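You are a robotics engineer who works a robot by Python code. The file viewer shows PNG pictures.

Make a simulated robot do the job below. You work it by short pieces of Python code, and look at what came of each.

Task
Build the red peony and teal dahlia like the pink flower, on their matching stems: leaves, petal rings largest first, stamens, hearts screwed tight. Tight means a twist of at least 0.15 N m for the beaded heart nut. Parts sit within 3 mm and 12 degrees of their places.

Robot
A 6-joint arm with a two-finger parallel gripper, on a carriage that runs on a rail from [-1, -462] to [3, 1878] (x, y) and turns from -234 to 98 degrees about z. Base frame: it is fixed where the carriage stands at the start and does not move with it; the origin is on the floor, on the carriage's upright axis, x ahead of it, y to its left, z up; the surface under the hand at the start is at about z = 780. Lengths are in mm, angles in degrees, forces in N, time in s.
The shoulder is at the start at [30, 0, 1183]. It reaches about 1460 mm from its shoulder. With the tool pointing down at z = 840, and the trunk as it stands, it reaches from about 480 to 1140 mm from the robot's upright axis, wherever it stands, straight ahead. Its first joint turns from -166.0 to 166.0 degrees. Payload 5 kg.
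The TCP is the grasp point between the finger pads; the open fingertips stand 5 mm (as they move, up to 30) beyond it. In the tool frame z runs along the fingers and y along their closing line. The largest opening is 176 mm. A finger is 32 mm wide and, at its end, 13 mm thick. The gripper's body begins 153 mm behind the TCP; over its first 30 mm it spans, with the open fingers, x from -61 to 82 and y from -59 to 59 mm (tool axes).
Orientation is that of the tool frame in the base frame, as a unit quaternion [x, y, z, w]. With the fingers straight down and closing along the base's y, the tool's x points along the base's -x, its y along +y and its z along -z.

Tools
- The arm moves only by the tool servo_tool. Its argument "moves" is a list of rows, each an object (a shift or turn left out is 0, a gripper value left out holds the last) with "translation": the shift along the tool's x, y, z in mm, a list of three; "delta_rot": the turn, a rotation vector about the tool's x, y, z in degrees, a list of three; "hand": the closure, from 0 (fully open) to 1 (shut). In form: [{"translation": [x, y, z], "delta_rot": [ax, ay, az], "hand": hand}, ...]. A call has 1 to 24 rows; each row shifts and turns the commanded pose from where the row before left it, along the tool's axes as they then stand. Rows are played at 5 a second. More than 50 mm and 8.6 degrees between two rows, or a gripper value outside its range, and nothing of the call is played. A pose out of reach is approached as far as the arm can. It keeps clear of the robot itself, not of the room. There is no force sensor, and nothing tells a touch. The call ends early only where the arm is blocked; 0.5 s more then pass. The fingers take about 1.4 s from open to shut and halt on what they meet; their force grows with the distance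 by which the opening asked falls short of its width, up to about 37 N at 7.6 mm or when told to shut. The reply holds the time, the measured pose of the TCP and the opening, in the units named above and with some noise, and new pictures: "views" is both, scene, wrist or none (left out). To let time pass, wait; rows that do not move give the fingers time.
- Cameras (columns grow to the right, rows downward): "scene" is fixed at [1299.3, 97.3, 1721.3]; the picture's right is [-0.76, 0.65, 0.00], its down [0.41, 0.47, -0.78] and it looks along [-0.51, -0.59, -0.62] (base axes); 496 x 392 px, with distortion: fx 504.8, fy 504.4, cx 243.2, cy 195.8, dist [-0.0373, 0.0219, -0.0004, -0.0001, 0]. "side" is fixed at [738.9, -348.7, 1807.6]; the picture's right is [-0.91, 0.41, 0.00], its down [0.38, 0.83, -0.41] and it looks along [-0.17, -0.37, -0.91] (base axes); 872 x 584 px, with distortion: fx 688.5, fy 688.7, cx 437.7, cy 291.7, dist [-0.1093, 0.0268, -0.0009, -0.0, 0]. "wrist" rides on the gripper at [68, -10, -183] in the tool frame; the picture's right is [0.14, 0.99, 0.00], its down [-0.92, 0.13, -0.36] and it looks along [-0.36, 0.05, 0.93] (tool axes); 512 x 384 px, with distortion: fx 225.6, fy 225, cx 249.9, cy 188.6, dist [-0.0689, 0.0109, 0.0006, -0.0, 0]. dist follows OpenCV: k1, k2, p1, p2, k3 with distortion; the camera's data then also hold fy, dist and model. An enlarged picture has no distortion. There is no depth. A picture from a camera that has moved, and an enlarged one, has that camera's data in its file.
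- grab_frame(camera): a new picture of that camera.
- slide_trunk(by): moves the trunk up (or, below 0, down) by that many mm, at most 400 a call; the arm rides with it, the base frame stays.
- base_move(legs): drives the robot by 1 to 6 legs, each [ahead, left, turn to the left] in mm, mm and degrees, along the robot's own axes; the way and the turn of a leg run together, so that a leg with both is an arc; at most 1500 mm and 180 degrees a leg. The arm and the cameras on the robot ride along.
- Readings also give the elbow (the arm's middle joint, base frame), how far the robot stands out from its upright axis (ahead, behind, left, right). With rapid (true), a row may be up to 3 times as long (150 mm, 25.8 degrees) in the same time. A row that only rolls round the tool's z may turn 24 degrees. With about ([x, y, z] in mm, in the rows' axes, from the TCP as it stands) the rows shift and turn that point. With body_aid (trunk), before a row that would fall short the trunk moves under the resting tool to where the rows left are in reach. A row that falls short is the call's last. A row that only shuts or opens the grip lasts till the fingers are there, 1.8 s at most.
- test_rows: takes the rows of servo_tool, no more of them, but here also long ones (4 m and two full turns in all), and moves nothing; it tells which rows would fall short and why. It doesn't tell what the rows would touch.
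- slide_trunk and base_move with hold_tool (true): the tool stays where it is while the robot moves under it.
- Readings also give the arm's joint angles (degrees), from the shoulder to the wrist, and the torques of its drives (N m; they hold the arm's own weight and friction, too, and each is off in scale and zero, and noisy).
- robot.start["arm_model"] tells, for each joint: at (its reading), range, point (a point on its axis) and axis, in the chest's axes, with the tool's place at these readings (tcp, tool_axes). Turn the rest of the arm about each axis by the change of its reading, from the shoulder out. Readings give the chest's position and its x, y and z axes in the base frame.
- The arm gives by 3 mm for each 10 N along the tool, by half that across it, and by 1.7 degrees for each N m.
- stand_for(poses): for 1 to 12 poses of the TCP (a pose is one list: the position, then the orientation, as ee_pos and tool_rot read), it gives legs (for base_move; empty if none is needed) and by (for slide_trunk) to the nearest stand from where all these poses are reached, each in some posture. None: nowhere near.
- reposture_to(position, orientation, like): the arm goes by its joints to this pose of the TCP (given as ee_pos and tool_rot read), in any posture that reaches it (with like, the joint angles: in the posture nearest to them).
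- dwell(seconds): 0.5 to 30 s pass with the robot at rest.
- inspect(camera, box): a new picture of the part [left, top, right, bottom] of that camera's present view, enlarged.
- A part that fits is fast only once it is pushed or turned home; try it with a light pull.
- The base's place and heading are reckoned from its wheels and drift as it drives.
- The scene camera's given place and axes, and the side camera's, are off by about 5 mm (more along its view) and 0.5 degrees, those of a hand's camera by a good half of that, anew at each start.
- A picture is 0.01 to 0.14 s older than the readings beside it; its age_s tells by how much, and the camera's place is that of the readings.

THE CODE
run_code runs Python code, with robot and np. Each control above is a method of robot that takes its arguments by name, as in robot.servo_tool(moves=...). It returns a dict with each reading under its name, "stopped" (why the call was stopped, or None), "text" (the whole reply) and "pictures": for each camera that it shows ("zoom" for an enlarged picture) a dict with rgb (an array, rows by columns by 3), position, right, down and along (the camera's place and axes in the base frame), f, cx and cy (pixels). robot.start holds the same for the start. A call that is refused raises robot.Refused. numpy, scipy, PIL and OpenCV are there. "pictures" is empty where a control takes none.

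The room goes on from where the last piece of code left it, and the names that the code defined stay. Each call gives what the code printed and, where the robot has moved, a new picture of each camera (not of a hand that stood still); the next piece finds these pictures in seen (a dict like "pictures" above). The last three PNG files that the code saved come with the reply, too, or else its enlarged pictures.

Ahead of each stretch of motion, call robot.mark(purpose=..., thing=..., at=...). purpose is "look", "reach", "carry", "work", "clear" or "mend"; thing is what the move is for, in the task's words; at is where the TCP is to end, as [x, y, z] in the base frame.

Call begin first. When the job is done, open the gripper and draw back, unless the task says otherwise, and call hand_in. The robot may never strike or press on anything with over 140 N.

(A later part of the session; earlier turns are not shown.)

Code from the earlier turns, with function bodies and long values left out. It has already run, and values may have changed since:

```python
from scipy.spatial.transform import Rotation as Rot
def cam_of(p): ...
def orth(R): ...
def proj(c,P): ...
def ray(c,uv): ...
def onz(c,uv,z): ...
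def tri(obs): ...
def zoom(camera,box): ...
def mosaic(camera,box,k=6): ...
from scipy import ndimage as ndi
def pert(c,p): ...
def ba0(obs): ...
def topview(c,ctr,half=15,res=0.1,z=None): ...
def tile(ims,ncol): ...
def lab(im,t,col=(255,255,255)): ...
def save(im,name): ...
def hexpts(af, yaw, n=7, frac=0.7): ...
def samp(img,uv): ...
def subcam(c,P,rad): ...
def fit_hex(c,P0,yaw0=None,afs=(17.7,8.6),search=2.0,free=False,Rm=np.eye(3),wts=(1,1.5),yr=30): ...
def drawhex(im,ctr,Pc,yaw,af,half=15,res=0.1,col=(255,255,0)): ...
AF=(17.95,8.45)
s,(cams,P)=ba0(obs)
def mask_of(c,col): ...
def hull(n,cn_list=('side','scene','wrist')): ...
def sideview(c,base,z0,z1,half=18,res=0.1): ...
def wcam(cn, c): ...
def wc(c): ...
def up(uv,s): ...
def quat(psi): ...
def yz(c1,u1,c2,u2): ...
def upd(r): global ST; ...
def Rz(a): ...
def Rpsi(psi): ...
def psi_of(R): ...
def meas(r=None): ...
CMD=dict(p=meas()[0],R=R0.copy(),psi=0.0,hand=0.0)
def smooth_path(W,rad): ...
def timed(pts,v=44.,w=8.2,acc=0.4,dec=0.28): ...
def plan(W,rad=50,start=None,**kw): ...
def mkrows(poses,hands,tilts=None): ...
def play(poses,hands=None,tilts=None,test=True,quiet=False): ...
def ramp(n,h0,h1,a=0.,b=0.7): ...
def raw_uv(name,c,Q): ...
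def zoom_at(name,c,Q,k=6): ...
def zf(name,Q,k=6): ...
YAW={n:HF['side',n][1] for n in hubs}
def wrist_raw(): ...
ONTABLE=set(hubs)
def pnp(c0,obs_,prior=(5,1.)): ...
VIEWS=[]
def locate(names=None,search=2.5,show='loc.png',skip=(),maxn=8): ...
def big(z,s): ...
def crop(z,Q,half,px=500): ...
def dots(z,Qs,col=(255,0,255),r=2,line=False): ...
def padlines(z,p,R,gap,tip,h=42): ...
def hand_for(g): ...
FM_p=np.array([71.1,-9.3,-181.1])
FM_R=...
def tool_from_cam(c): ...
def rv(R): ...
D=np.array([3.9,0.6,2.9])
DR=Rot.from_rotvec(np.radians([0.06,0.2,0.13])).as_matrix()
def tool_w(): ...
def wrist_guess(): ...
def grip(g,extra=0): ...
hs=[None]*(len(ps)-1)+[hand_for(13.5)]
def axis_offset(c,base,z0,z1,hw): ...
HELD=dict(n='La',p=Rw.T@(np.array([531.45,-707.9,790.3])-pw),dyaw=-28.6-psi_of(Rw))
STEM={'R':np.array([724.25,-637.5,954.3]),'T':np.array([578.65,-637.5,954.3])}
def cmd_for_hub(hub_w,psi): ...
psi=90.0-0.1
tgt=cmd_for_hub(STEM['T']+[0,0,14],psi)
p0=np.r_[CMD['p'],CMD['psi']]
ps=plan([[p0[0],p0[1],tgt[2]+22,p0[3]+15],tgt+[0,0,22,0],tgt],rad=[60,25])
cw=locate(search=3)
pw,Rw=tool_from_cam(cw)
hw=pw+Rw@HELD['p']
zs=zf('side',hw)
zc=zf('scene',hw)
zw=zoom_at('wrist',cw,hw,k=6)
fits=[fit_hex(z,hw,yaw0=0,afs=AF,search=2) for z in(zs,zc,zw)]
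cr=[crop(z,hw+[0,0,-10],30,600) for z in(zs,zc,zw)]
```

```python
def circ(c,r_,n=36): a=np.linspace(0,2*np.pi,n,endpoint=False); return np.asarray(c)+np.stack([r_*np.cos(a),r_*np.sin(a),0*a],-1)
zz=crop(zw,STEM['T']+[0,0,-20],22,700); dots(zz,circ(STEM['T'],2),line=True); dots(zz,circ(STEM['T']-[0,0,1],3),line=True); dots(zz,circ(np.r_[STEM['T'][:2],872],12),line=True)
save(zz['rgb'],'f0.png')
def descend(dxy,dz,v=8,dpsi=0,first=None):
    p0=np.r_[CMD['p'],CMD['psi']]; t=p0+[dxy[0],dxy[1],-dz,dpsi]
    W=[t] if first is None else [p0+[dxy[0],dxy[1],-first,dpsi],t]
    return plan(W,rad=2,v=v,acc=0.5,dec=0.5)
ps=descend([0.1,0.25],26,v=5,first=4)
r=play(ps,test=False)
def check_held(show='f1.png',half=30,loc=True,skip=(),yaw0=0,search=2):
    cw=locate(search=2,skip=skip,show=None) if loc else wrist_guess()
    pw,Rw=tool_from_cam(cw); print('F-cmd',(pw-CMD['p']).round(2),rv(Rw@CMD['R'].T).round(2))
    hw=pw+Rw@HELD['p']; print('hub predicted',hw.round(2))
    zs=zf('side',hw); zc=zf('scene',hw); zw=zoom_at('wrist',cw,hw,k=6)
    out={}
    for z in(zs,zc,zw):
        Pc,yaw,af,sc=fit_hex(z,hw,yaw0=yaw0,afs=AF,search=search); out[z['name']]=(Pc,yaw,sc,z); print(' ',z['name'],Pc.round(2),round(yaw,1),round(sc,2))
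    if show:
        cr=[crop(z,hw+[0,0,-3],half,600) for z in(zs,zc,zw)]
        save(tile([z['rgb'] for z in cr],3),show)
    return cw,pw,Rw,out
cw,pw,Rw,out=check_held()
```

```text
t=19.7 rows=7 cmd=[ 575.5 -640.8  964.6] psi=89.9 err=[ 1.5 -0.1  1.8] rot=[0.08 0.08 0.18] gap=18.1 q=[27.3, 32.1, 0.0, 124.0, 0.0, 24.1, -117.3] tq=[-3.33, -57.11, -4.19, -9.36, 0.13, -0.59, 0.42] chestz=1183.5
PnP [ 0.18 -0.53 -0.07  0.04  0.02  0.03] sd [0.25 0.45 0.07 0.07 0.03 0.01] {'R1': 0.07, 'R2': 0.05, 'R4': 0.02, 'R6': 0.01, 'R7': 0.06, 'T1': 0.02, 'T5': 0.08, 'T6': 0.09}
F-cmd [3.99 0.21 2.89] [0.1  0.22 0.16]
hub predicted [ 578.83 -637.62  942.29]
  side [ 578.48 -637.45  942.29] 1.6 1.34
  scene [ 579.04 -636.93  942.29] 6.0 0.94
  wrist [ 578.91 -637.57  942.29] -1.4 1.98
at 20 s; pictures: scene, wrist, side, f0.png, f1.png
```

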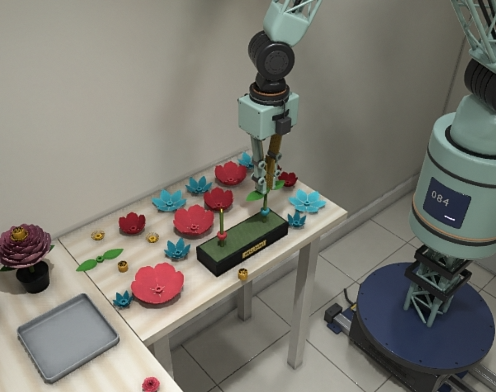

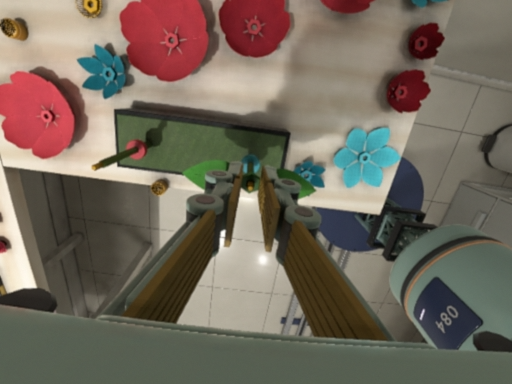

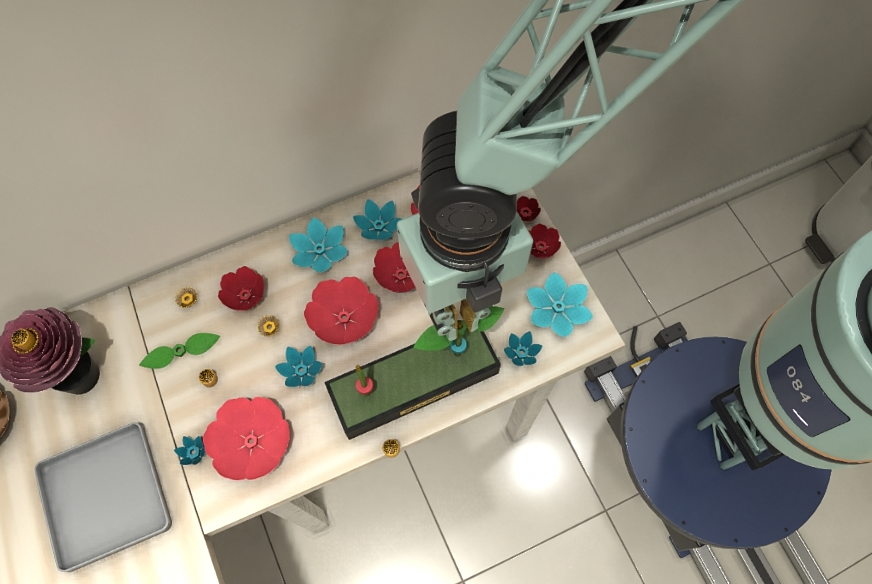

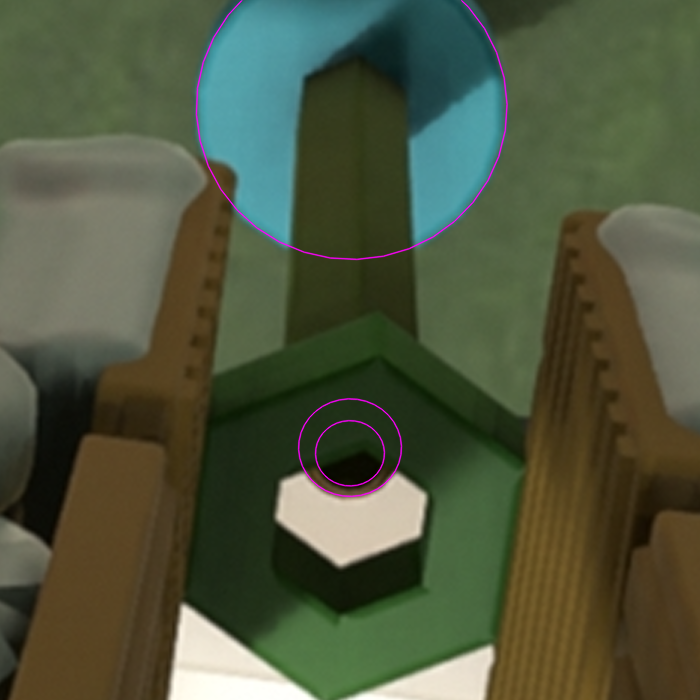

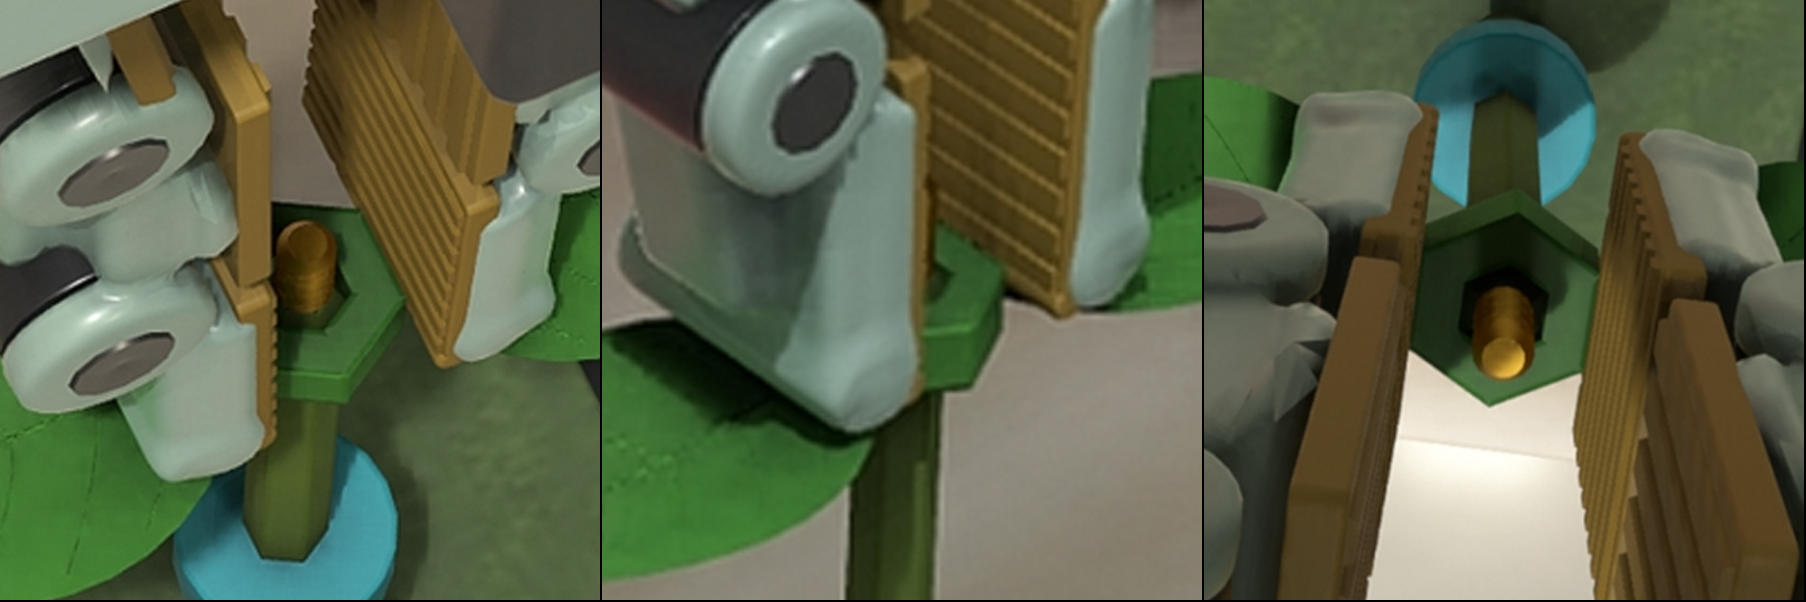

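```python
ps=descend([-0.05,0.05],62.3,v=16)
r=play(ps,test=False)
cw,pw,Rw,out=check_held(show='f0.png')
robot.mark(purpose='clear',thing='leaves on the teal stem',at=[float(x) for x in CMD['p']+[0,0,110]])
r=grip(30)
cw,pw,Rw,out=check_held(loc=False)
```

```text
t=21.4 rows=6 cmd=[ 575.5 -640.8  902.3] psi=89.9 err=[ 0.1 -0.1  0.3] rot=[0.   0.   0.18] gap=18.1 q=[27.3, 37.5, 0.0, 125.1, 0.0, 17.5, -117.3] tq=[-4.36, -60.42, -4.02, -7.02, 0.31, -0.51, 0.35] chestz=1183.5
PnP [-0.42 -0.23  0.53 -0.   -0.07  0.04] sd [0.44 0.42 0.09 0.08 0.06 0.01] {'R2': 0.07, 'R6': 0.03, 'R7': 0.04, 'T1': 0.04, 'T5': 0.04}
F-cmd [3.65 0.35 3.41] [0.06 0.13 0.17]
hub predicted [ 578.48 -637.45  880.51]
  side [ 578.17 -636.93  880.51] 13.9 1.14
  scene [ 579.22 -636.62  880.51] 5.8 0.91
  wrist [ 578.48 -637.37  880.51] -0.6 1.28
t=22.1 rows=1 cmd=[ 575.5 -640.8  902.3] psi=89.9 err=[ 0.1 -0.1  0.3] rot=[0.   0.   0.18] gap=29.7 q=[27.3, 37.4, 0.0, 125.1, 0.0, 17.5, -117.3] tq=[-3.65, -60.7, -4.53, -7.36, 0.13, -0.52, 0.48] chestz=1183.5
F-cmd [3.9 0.6 2.9] [0.06 0.2  0.13]
hub predicted [ 578.7 -637.2  880. ]
  side [ 578.33 -636.99  880.  ] -9.8 1.13
  scene [ 578.61 -637.2   880.  ] 0.6 1.15
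  wrist [ 578.86 -637.32  880.  ] -0.2 1.32
at 22 s; pictures: scene, wrist, side, f0.png, f1.png
```

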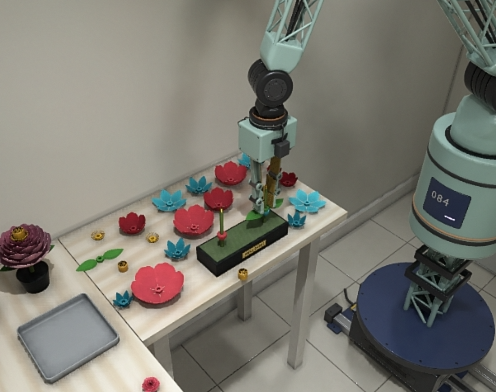

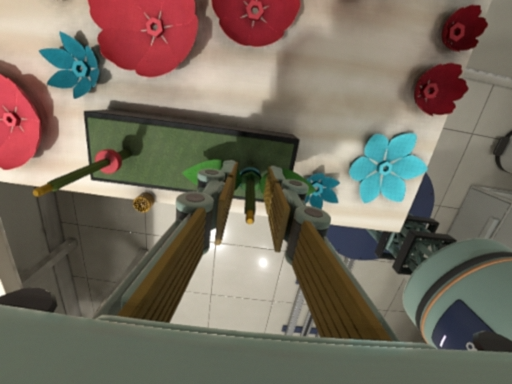

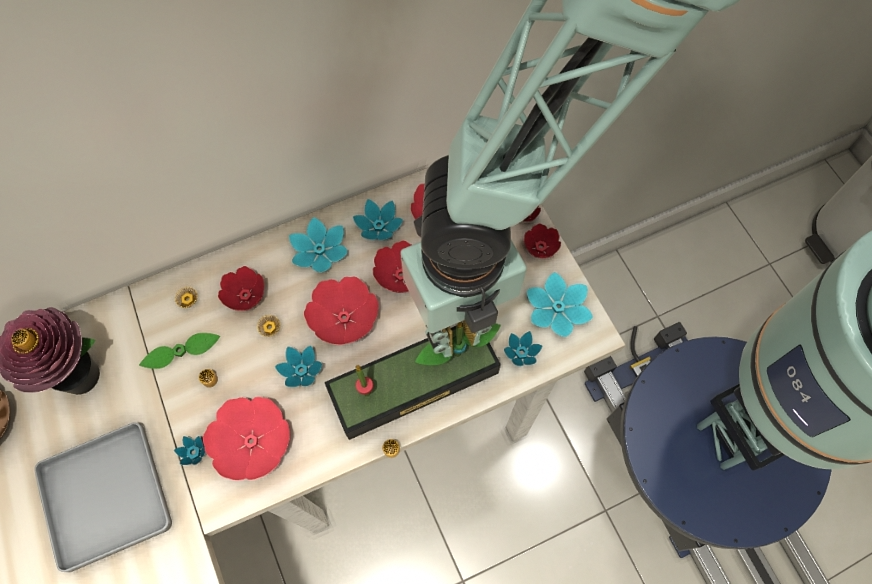

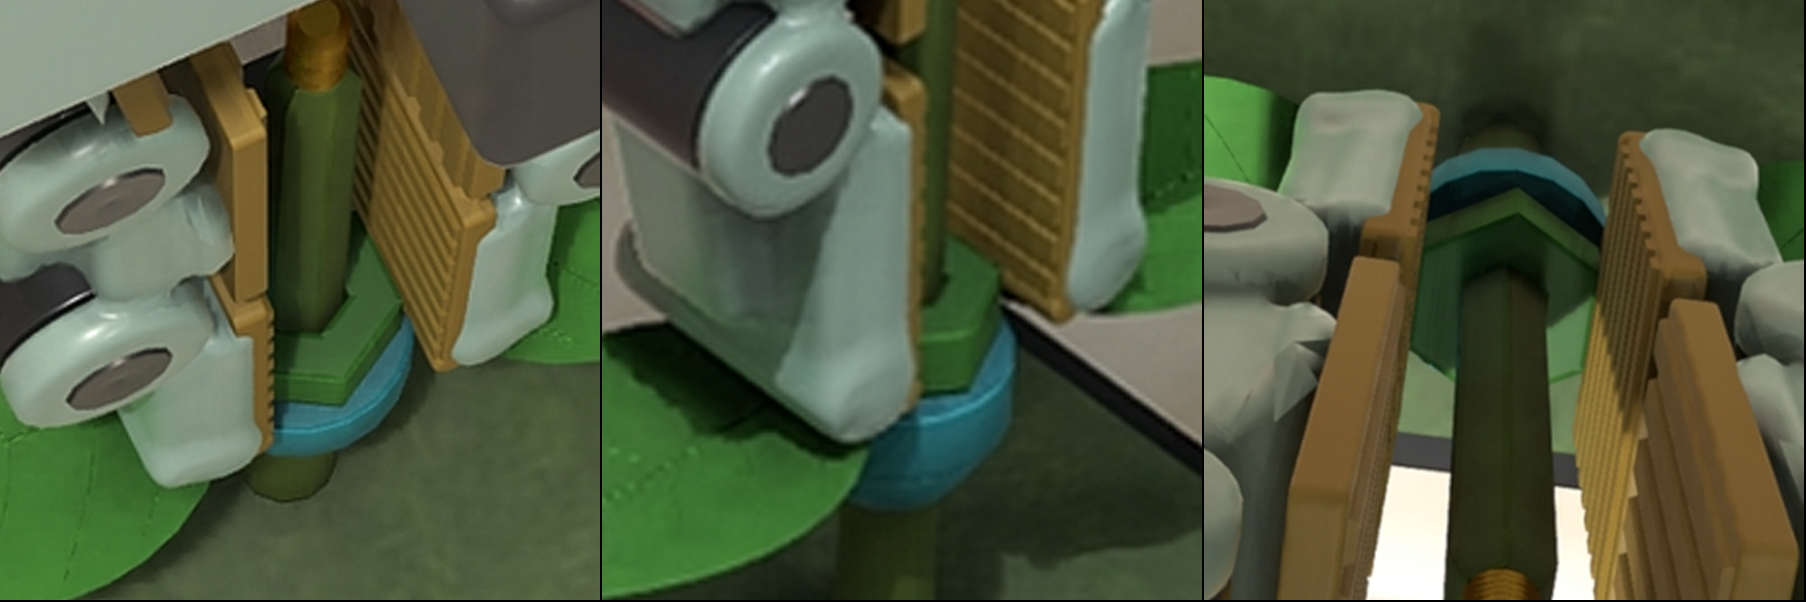

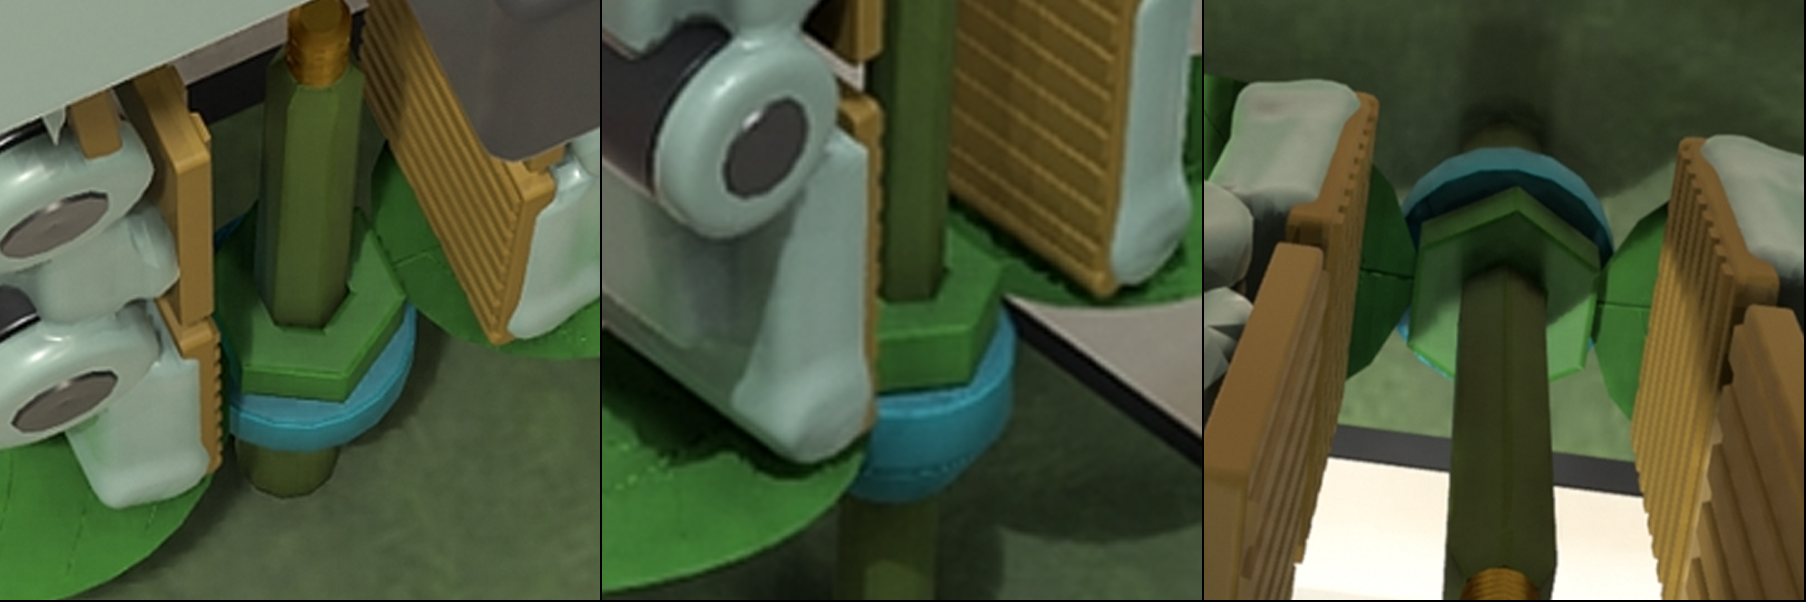

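```python
def refit(n,cn='side',search=2,c=None):
    z=zf(cn,P[n]) if c is None else zoom_at('wrist',c,P[n])
    Pc,yaw,_,sc=fit_hex(z,P[n],yaw0=YAW[n],afs=AF,search=search)
    print(f'refit {n} {z["name"]}: d={(Pc-P[n])[:2].round(2)} dyaw={yaw-YAW[n]:.1f} score={sc:.2f}'); return Pc,yaw,sc,z
refit('Lb')
def tipz(g): return 29.3-(101-np.sqrt(101**2-(g/2+18.9-40)**2))
psi=YAW['Lb']+90-0.15
tw=P['Lb']+[0,0,-3.4+tipz(18)]; tgt=np.r_[tw-D,psi]
p0=np.r_[CMD['p'],CMD['psi']]
ps=plan([[p0[0],p0[1],1015,p0[3]],[800,-750,1015,psi],tgt+[0,0,110,0],tgt+[0,0,16,0]],rad=[28,100,60])
print(ps.round(0))
robot.mark(purpose='reach',thing='leaves for the red peony',at=[float(x) for x in tgt[:3]])
r=play(ps)
def hover_look(n,skip=(),half=35):
    cw=locate(skip=(n,)+tuple(skip),search=2.5,show=None)
    pw,Rw=tool_from_cam(cw); print('F-cmd',(pw-CMD['p']).round(2),rv(Rw@CMD['R'].T).round(2))
    a=refit(n,c=cw); b=refit(n)
    zw=a[3] if half<=36 else zoom_at('wrist',cw,P[n],k=max(1.5,6*36/half))
    zs=b[3]; zc=zf('scene',P[n])
    print('hub in tool',(Rw.T@(a[0]-pw)).round(2))
    cr=[crop(z,P[n]+[0,0,10],half,600) for z in(zs,zc,zw)]
    save(tile([padlines(z,pw,Rw,ST['finger_gap'],tipz(ST['finger_gap']))['rgb'] for z in cr],3),'f1.png')
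    return cw,pw,Rw,a,b
cw,pw,Rw,a,b=hover_look('Lb')
```

```text
refit Lb side: d=[ 0.03 -0.03] dyaw=-0.2 score=1.94
[[ 575. -641.  920.   90.]
 [ 575. -641.  955.   90.]
 [ 577. -641.  999.   90.]
 [ 610. -658. 1015.   89.]
 [ 650. -677. 1015.   89.]
 [ 689. -696. 1015.   88.]
 [ 729. -715. 1015.   88.]
 [ 768. -735. 1010.   88.]
 [ 807. -754. 1001.   87.]
 [ 844. -773.  988.   87.]
 [ 880. -792.  971.   87.]
 [ 915. -810.  951.   87.]
 [ 946. -827.  926.   87.]
 [ 964. -836.  887.   87.]
 [ 966. -837.  856.   87.]
 [ 966. -837.  836.   87.]
 [ 966. -837.  829.   87.]]
TEST: every row is in reach
t=26.0 rows=17 cmd=[ 966.4 -837.4  828.6] psi=87.1 err=[0.1 0.9 2. ] rot=[0.09 0.24 0.31] gap=29.7 q=[27.1, 69.8, 0.0, 50.9, 0.1, 59.5, -114.4] tq=[-3.65, -95.14, -3.65, -18.8, 0.09, -0.45, 0.48] chestz=1183.5
PnP [-0.67  1.98  1.09  0.08  0.11  0.17] sd [0.17 0.35 0.32 0.08 0.04 0.03] {'R1': 0.04, 'R2': 0.06, 'R5': 0.06, 'Sa': 0.07, 'Sb': 0.06, 'T5': 0.06, 'T7': 0.05}
F-cmd [2.66 2.8  4.1 ] [0.14 0.31 0.3 ]
refit Lb wrist: d=[-0.01  0.07] dyaw=-0.5 score=1.92
refit Lb side: d=[ 0.04 -0.01] dyaw=-0.3 score=1.75
hub in tool [ 2.16 -1.56 42.36]
at 26 s; pictures: scene, wrist, side, f1.png
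```

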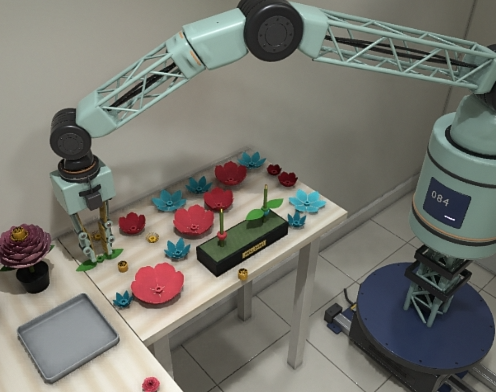

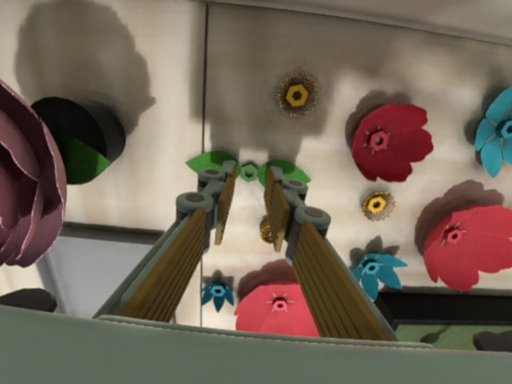

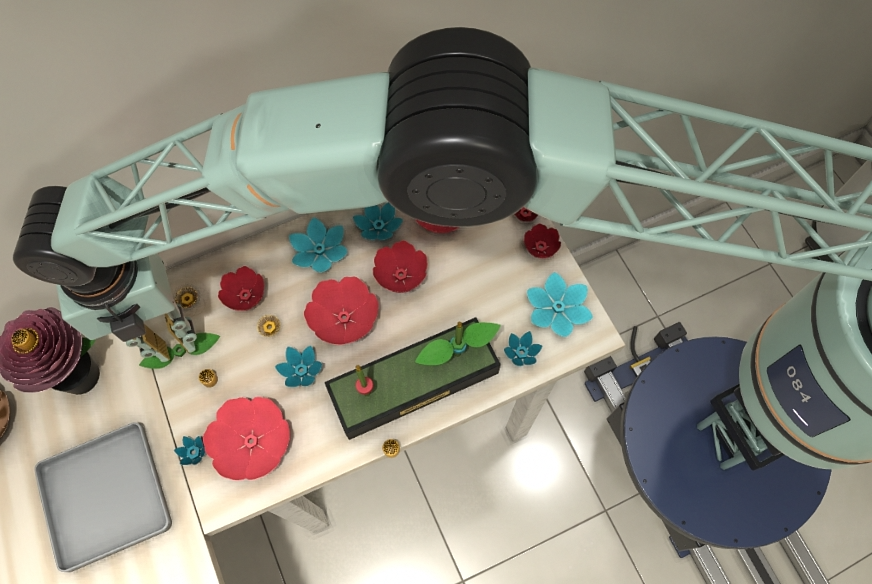

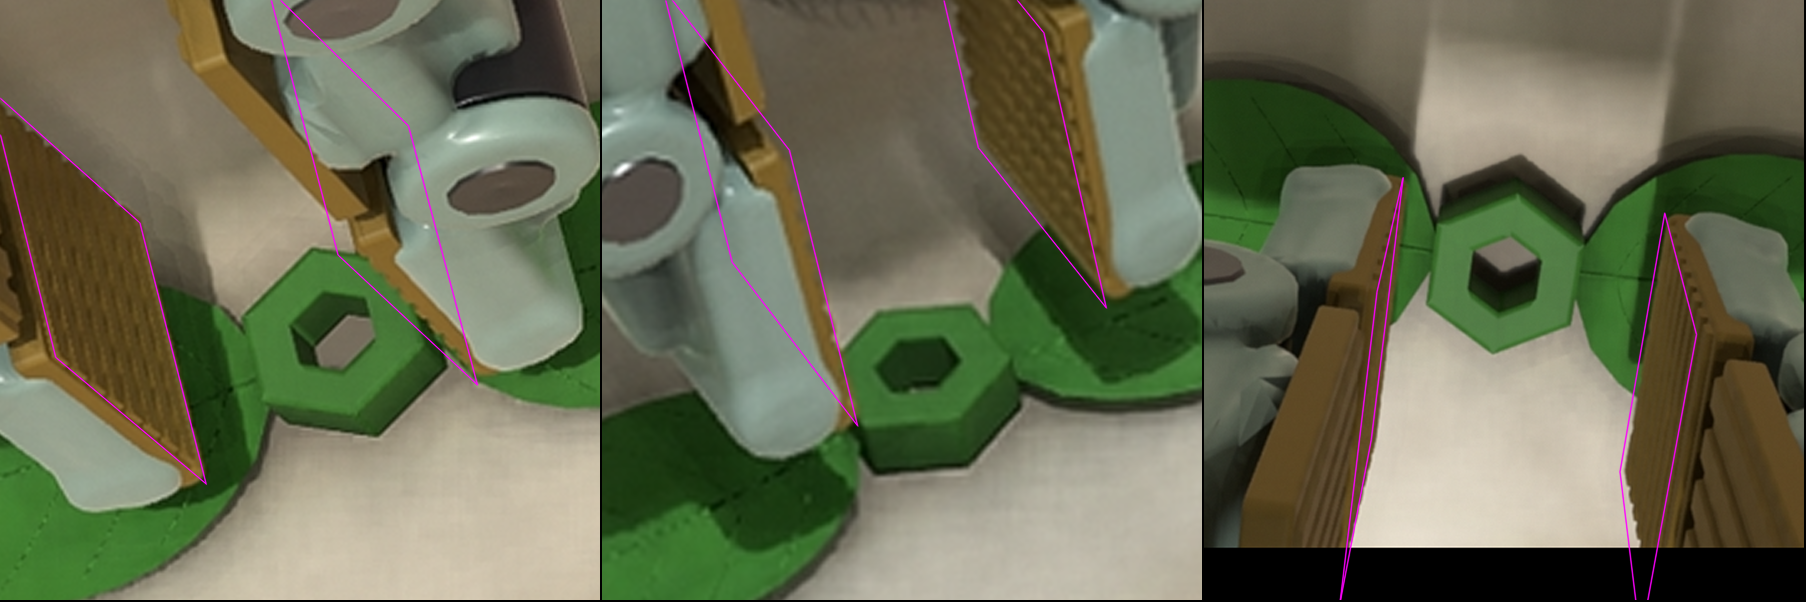

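```python
C00=np.array([650,-720,900.])
BADV={1}
def feats(p,R):
    d=(p-C00)/300; F=np.zeros((3,14)); F[:,:3]=np.eye(3); F[0,3:6]=d;F[1,6:9]=d;F[2,9:12]=d; F[:,12:14]=R[:,:2]; return F
def calib():
    global DX,DR
    A=[];b=[];rs=[]
    for i,v in enumerate(VIEWS):
        if i in BADV or len(v['names'])<4 or v.get('bad'): continue
        p,R=tool_from_cam(v['cam']); A.append(feats(v['cmd']['p'],v['cmd']['R'])/0.3); b.append((p-v['cmd']['p'])/0.3); rs.append(rv(R@v['cmd']['R'].T))
    pr=np.diag(1/np.r_[[50]*3,[1.2]*9,[0.7]*2]); 
    DX=np.linalg.lstsq(np.vstack(A+[pr]),np.r_[np.concatenate(b),np.zeros(14)],rcond=None)[0]
    DR=Rot.from_rotvec(np.radians(np.mean(rs,0))).as_matrix()
    return (np.vstack(A)@DX-np.concatenate(b)).reshape(-1,3)*0.3
def Dof(p,R): return feats(p,R)@DX
def tool_w(): return CMD['p']+Dof(CMD['p'],CMD['R']),DR@CMD['R']
def cmd_for_tcp(tw,psi):
    p=np.array(tw,float)
    for i in range(3): p=tw-Dof(p,Rpsi(psi))
    return np.r_[p,psi]
def cmd_for_hub(hub_w,psi): return cmd_for_tcp(hub_w-DR@Rpsi(psi)@HELD['p'],psi)
print(calib().round(2),DX.round(2),rv(DR))
YAW['Lb']=-3.1
dw=P['Lb']+[0,0,-3.4+tipz(18)]-pw; dpsi=YAW['Lb']+90-psi_of(Rw)
ps=descend(dw[:2],-dw[2],v=10,dpsi=dpsi,first=5)
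ps=np.vstack([ps,ps[-1:]]); hs=[None]*(len(ps)-1)+[hand_for(13.5)]
r=play(ps,hs,test=False)
def after_grip(n,half=35,skip=()):
    global HELD
    cw=locate(skip=(n,)+tuple(skip),search=2.5,show=None)
    pw,Rw=tool_from_cam(cw); print('F-cmd',(pw-CMD['p']).round(2),rv(Rw@CMD['R'].T).round(2))
    a=refit(n,c=cw,search=3); b=refit(n,search=3); c_=refit(n,'scene',search=3)
    HELD=dict(n=n,p=Rw.T@(a[0]-pw),dyaw=a[1]-psi_of(Rw)); print('HELD',HELD['p'].round(2),round(HELD['dyaw'],1))
    zw=a[3] if half<=36 else zoom_at('wrist',cw,P[n],k=max(1.5,6*36/half))
    cr=[crop(z,P[n]+[0,0,10],half,600) for z in(b[3],c_[3],zw)]
    save(tile([z['rgb'] for z in cr],3),'f1.png')
    return cw,pw,Rw
cw,pw,Rw=after_grip('Lb')
```

```text
[[ 0.1  -0.05  0.14]
 [ 0.04 -0.2  -0.07]
 [-0.27  0.22  0.02]
 [ 0.1  -0.04 -0.02]
 [-0.22  0.11  0.19]
 [ 0.21  0.03 -0.25]
 [ 0.04 -0.07 -0.02]] [ 3.47  1.11  3.25 -0.91  0.12 -0.45  1.29 -0.92 -0.29  0.9   0.52 -0.36  0.17 -0.14] [0.07036179 0.21974236 0.17267997]
t=28.2 rows=5 cmd=[ 967.6 -839.6  811.4] psi=86.6 err=[1.7 0.4 1.3] rot=[0.   0.16 0.33] gap=18.2 q=[27.1, 71.1, 0.0, 50.0, 0.1, 59.0, -114.0] tq=[-4.0, -96.25, -3.92, -18.37, 0.15, -0.47, 0.4] chestz=1183.5
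PnP [ 0.7  -0.26 -0.51  0.    0.03  0.15] sd [0.15 0.3  0.3  0.07 0.03 0.03] {'R1': 0.02, 'R2': 0.03, 'R5': 0.04, 'Sa': 0.03, 'Sb': 0.04, 'T5': 0.01, 'T7': 0.01}
F-cmd [3.14 2.48 3.59] [0.07 0.25 0.32]
refit Lb wrist: d=[-0.12  0.26] dyaw=0.3 score=1.88
refit Lb side: d=[0.03 0.04] dyaw=0.6 score=1.36
refit Lb scene: d=[-0.14  0.19] dyaw=3.3 score=1.60
HELD [-0.52  0.51 24.67] -89.7
at 28 s; pictures: scene, wrist, side, f1.png
```

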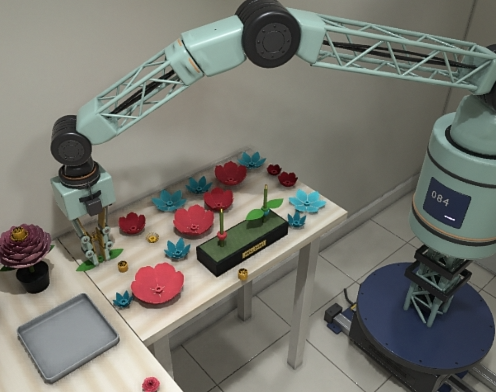

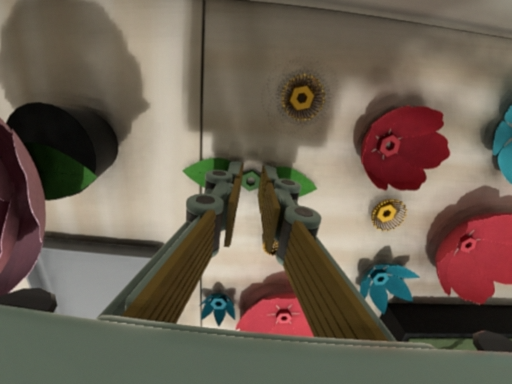

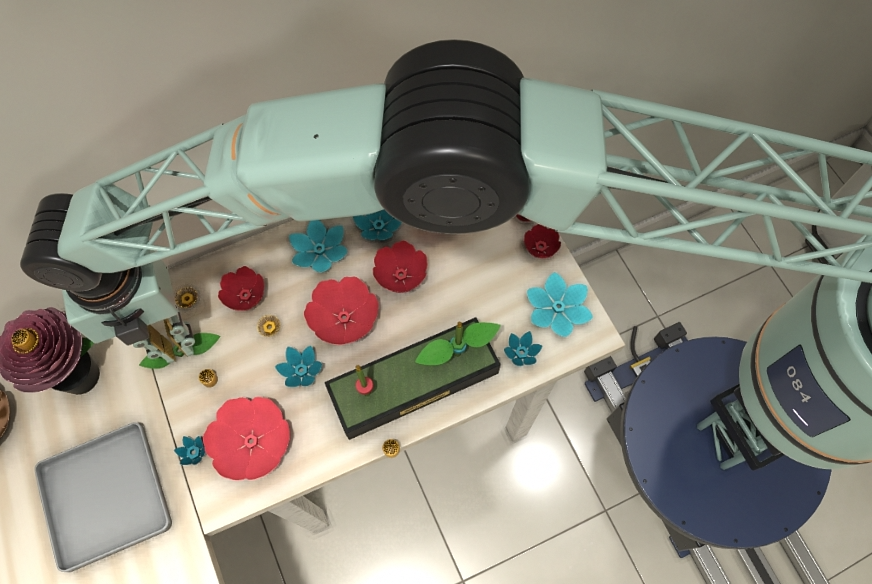

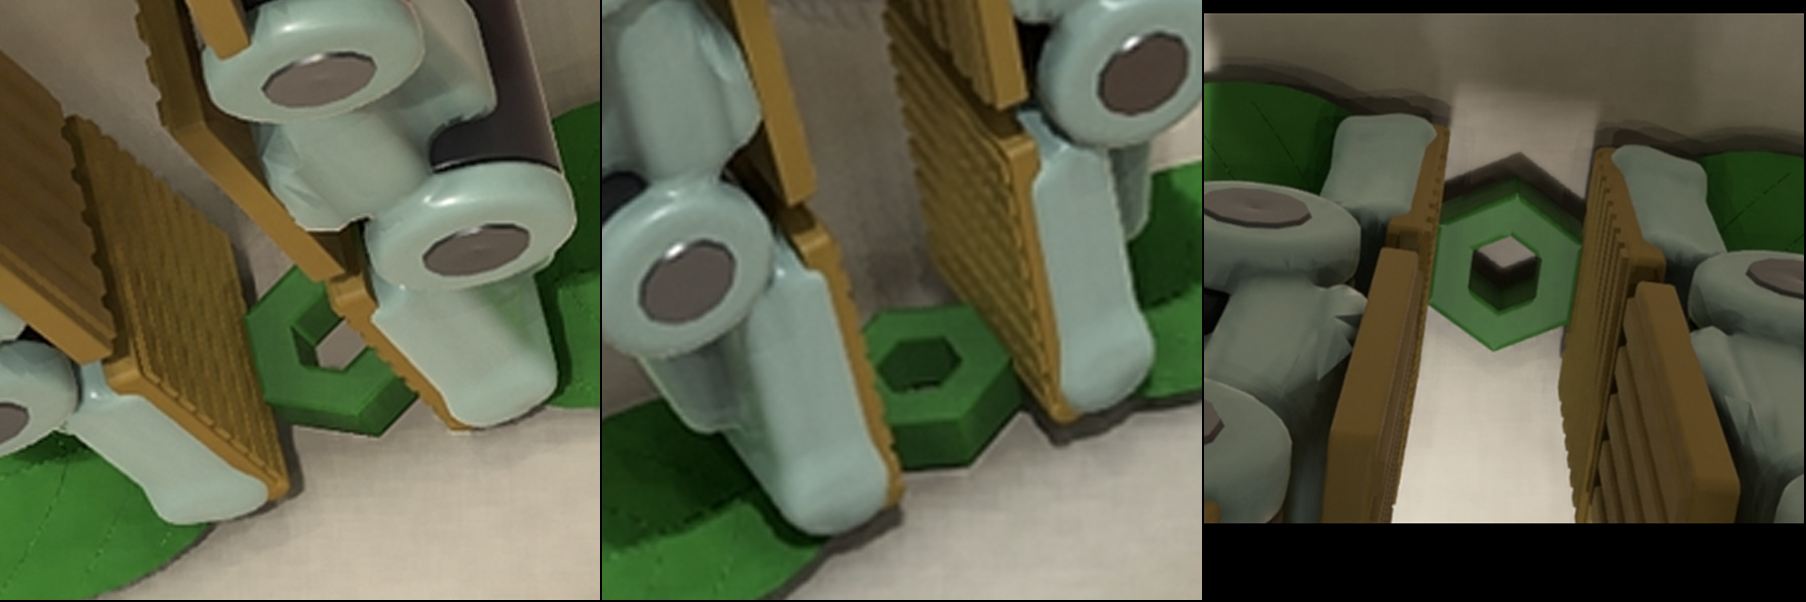

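```python
def carry(col,psi,lift=70,over=22,hover=14,rr=110,zmin=None,thing='',zfinal=None,extra=None):
    calib()
    tgt=cmd_for_hub(STEM[col]+[0,0,hover],psi); p0=np.r_[CMD['p'],CMD['psi']]
    d=tgt[:2]-p0[:2]; L=np.linalg.norm(d); u=d/L; zt=tgt[2]+over
    W=[[p0[0],p0[1],p0[2]+lift,p0[3]]]; rad=[lift*0.5]
    if extra is not None:
        W=extra[0]; rad=extra[1]
    else:
        f=max(0,(L-rr)/L)
        W.append([*(p0[:2]+d*f),zt,p0[3]+(psi-p0[3])*max(0.3,min(0.65,f))]); rad.append(50)
    W+=[tgt+[0,0,over,0],tgt]; rad+=[over]
    ps=plan(W,rad=rad)
    robot.mark(purpose='carry',thing=thing,at=[float(x) for x in (cmd_for_hub(np.r_[STEM[col][:2],zfinal],psi) if zfinal else tgt)[:3]])
    ONTABLE.discard(HELD['n'])
    return ps
psi=-HELD['dyaw']-0.2
ps=carry('R',psi,thing='leaves for the red peony',zfinal=880); print(ps.round(0))
r=play(ps,quiet=True)
def hover_stem(col,half=30,skip=()):
    cw,pw,Rw,out=check_held(show=None,skip=skip)
    hw=out['wrist'][0]
    ims=[]
    for cn in('side','scene','wrist'):
        z=crop(out[cn][3],hw+[0,0,-5],half if cn!='wrist' else 16,600)
        if cn=='wrist': dots(z,circ(STEM[col],2),line=True); dots(z,circ(STEM[col]-[0,0,1],3),line=True)
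        ims.append(z['rgb'])
    save(tile(ims,3),'f1.png')
    e=STEM[col][:2]-hw[:2]; print('correction',e.round(2),'yaw',round(out['wrist'][1],1),'height over tip',round(hw[2]-8-STEM[col][2],1))
    return e,out,cw
e,out,cw=hover_stem('R')
```

```text
[[ 968. -840.  828.   87.]
 [ 967. -839.  860.   87.]
 [ 951. -826.  895.   87.]
 [ 924. -804.  917.   87.]
 [ 897. -782.  938.   87.]
 [ 870. -760.  960.   88.]
 [ 843. -738.  982.   88.]
 [ 815. -715. 1001.   88.]
 [ 785. -690. 1010.   89.]
 [ 753. -665. 1012.   89.]
 [ 730. -646. 1010.   89.]
 [ 722. -639.  996.   89.]
 [ 722. -639.  990.   89.]]
t=31.3 rows=13 cmd=[ 721.5 -638.9  989.5] psi=89.5 err=[-0.2  0.8  1.5] rot=[ 0.    0.16 -0.13] gap=18.2 q=[22.0, 37.3, 0.0, 105.9, -0.2, 37.1, -111.1] tq=[-3.43, -66.77, -4.32, -13.49, 0.04, -0.48, 0.35] chestz=1183.5
PnP [-0.83  0.12 -0.15 -0.11  0.11 -0.35] sd [0.18 0.33 0.08 0.05 0.02 0.01] {'R1': 0.02, 'R2': 0.04, 'R4': 0.06, 'R6': 0.04, 'R7': 0.04, 'Sa': 0.07, 'T1': 0.09, 'T5': 0.12, 'T7': 0.04}
F-cmd [2.59 0.72 3.16] [-0.04  0.34 -0.16]
hub predicted [ 723.46 -637.71  968.03]
  side [ 723.84 -637.91  968.03] 1.6 1.37
  scene [ 724.31 -637.49  968.03] 6.8 0.94
  wrist [ 723.53 -637.78  968.03] -0.9 2.11
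correction [0.72 0.28] yaw -0.9 height over tip 5.7
at 31 s; pictures: scene, wrist, side, f1.png
```

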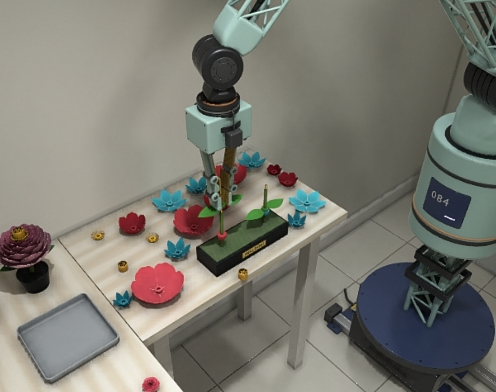

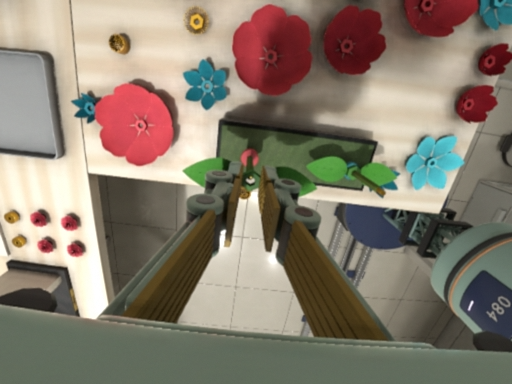

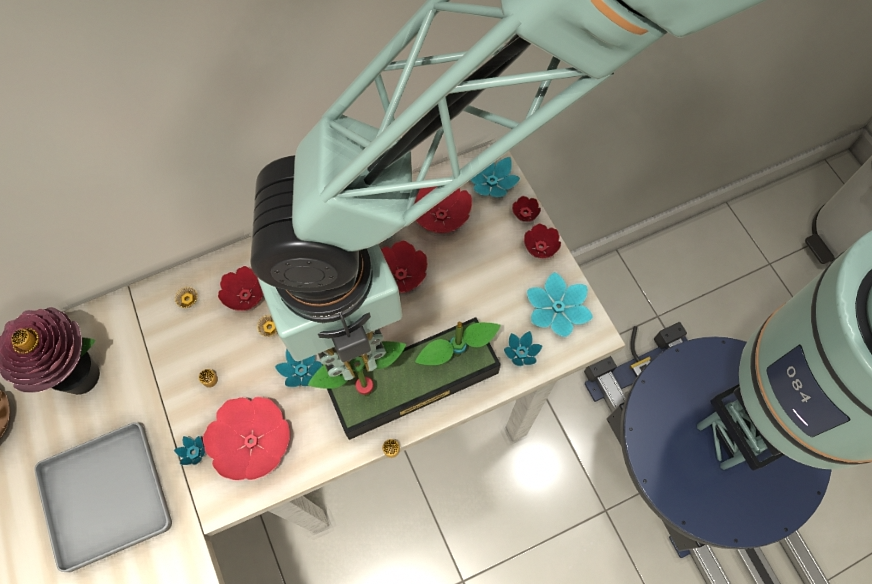

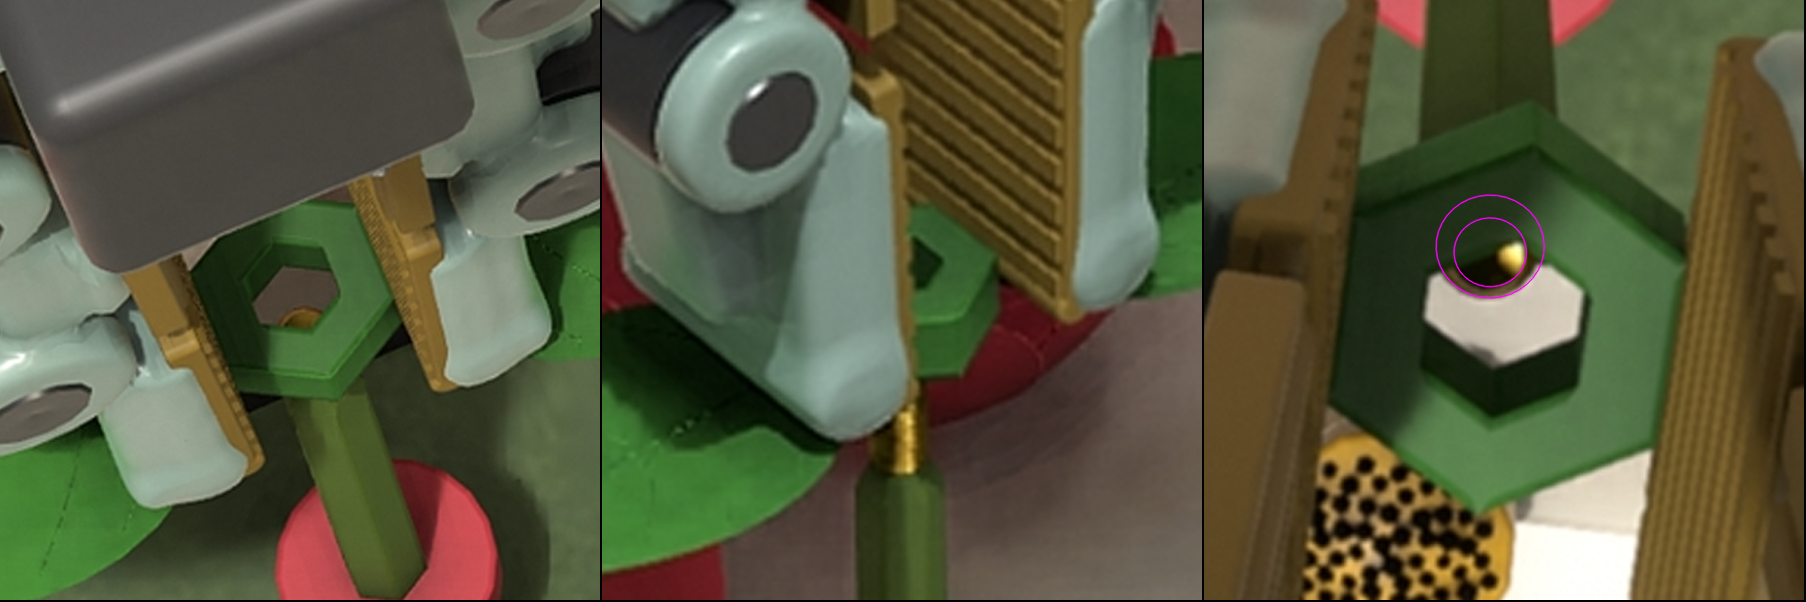

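```python
ps=descend([0.6,0.28],25.7,v=5,first=4,dpsi=0.6)
r=play(ps,test=False)
cw,pw,Rw,out=check_held()
for n in('R3','T3'): refit(n)
```

```text
t=33.1 rows=7 cmd=[ 722.1 -638.7  963.8] psi=90.1 err=[ 0.8 -0.6 -0.8] rot=[-0.08  0.08  0.24] gap=18.2 q=[22.0, 39.0, 0.0, 106.5, -0.2, 34.6, -112.0] tq=[-4.48, -68.33, -4.25, -13.11, 0.13, -0.36, 0.48] chestz=1183.5
PnP [-0.55  0.75 -0.69 -0.17  0.02  0.05] sd [0.16 0.39 0.08 0.06 0.02 0.01] {'R1': 0.02, 'R2': 0.03, 'R4': 0.08, 'R6': 0.06, 'Sa': 0.1, 'T1': 0.06, 'T5': 0.06, 'T7': 0.08}
F-cmd [2.72 1.09 2.56] [-0.1   0.24  0.24]
hub predicted [ 724.22 -637.09  941.72]
  side [ 724.18 -637.35  941.72] 1.3 1.5
  scene [ 724.18 -637.27  941.72] 10.7 0.94
  wrist [ 724.26 -637.13  941.72] 0.2 1.85
refit R3 side: d=[-0.1  -0.09] dyaw=-0.6 score=1.05
refit T3 side: d=[0.07 0.05] dyaw=0.8 score=1.89
at 33 s; pictures: scene, wrist, side, f1.png
```

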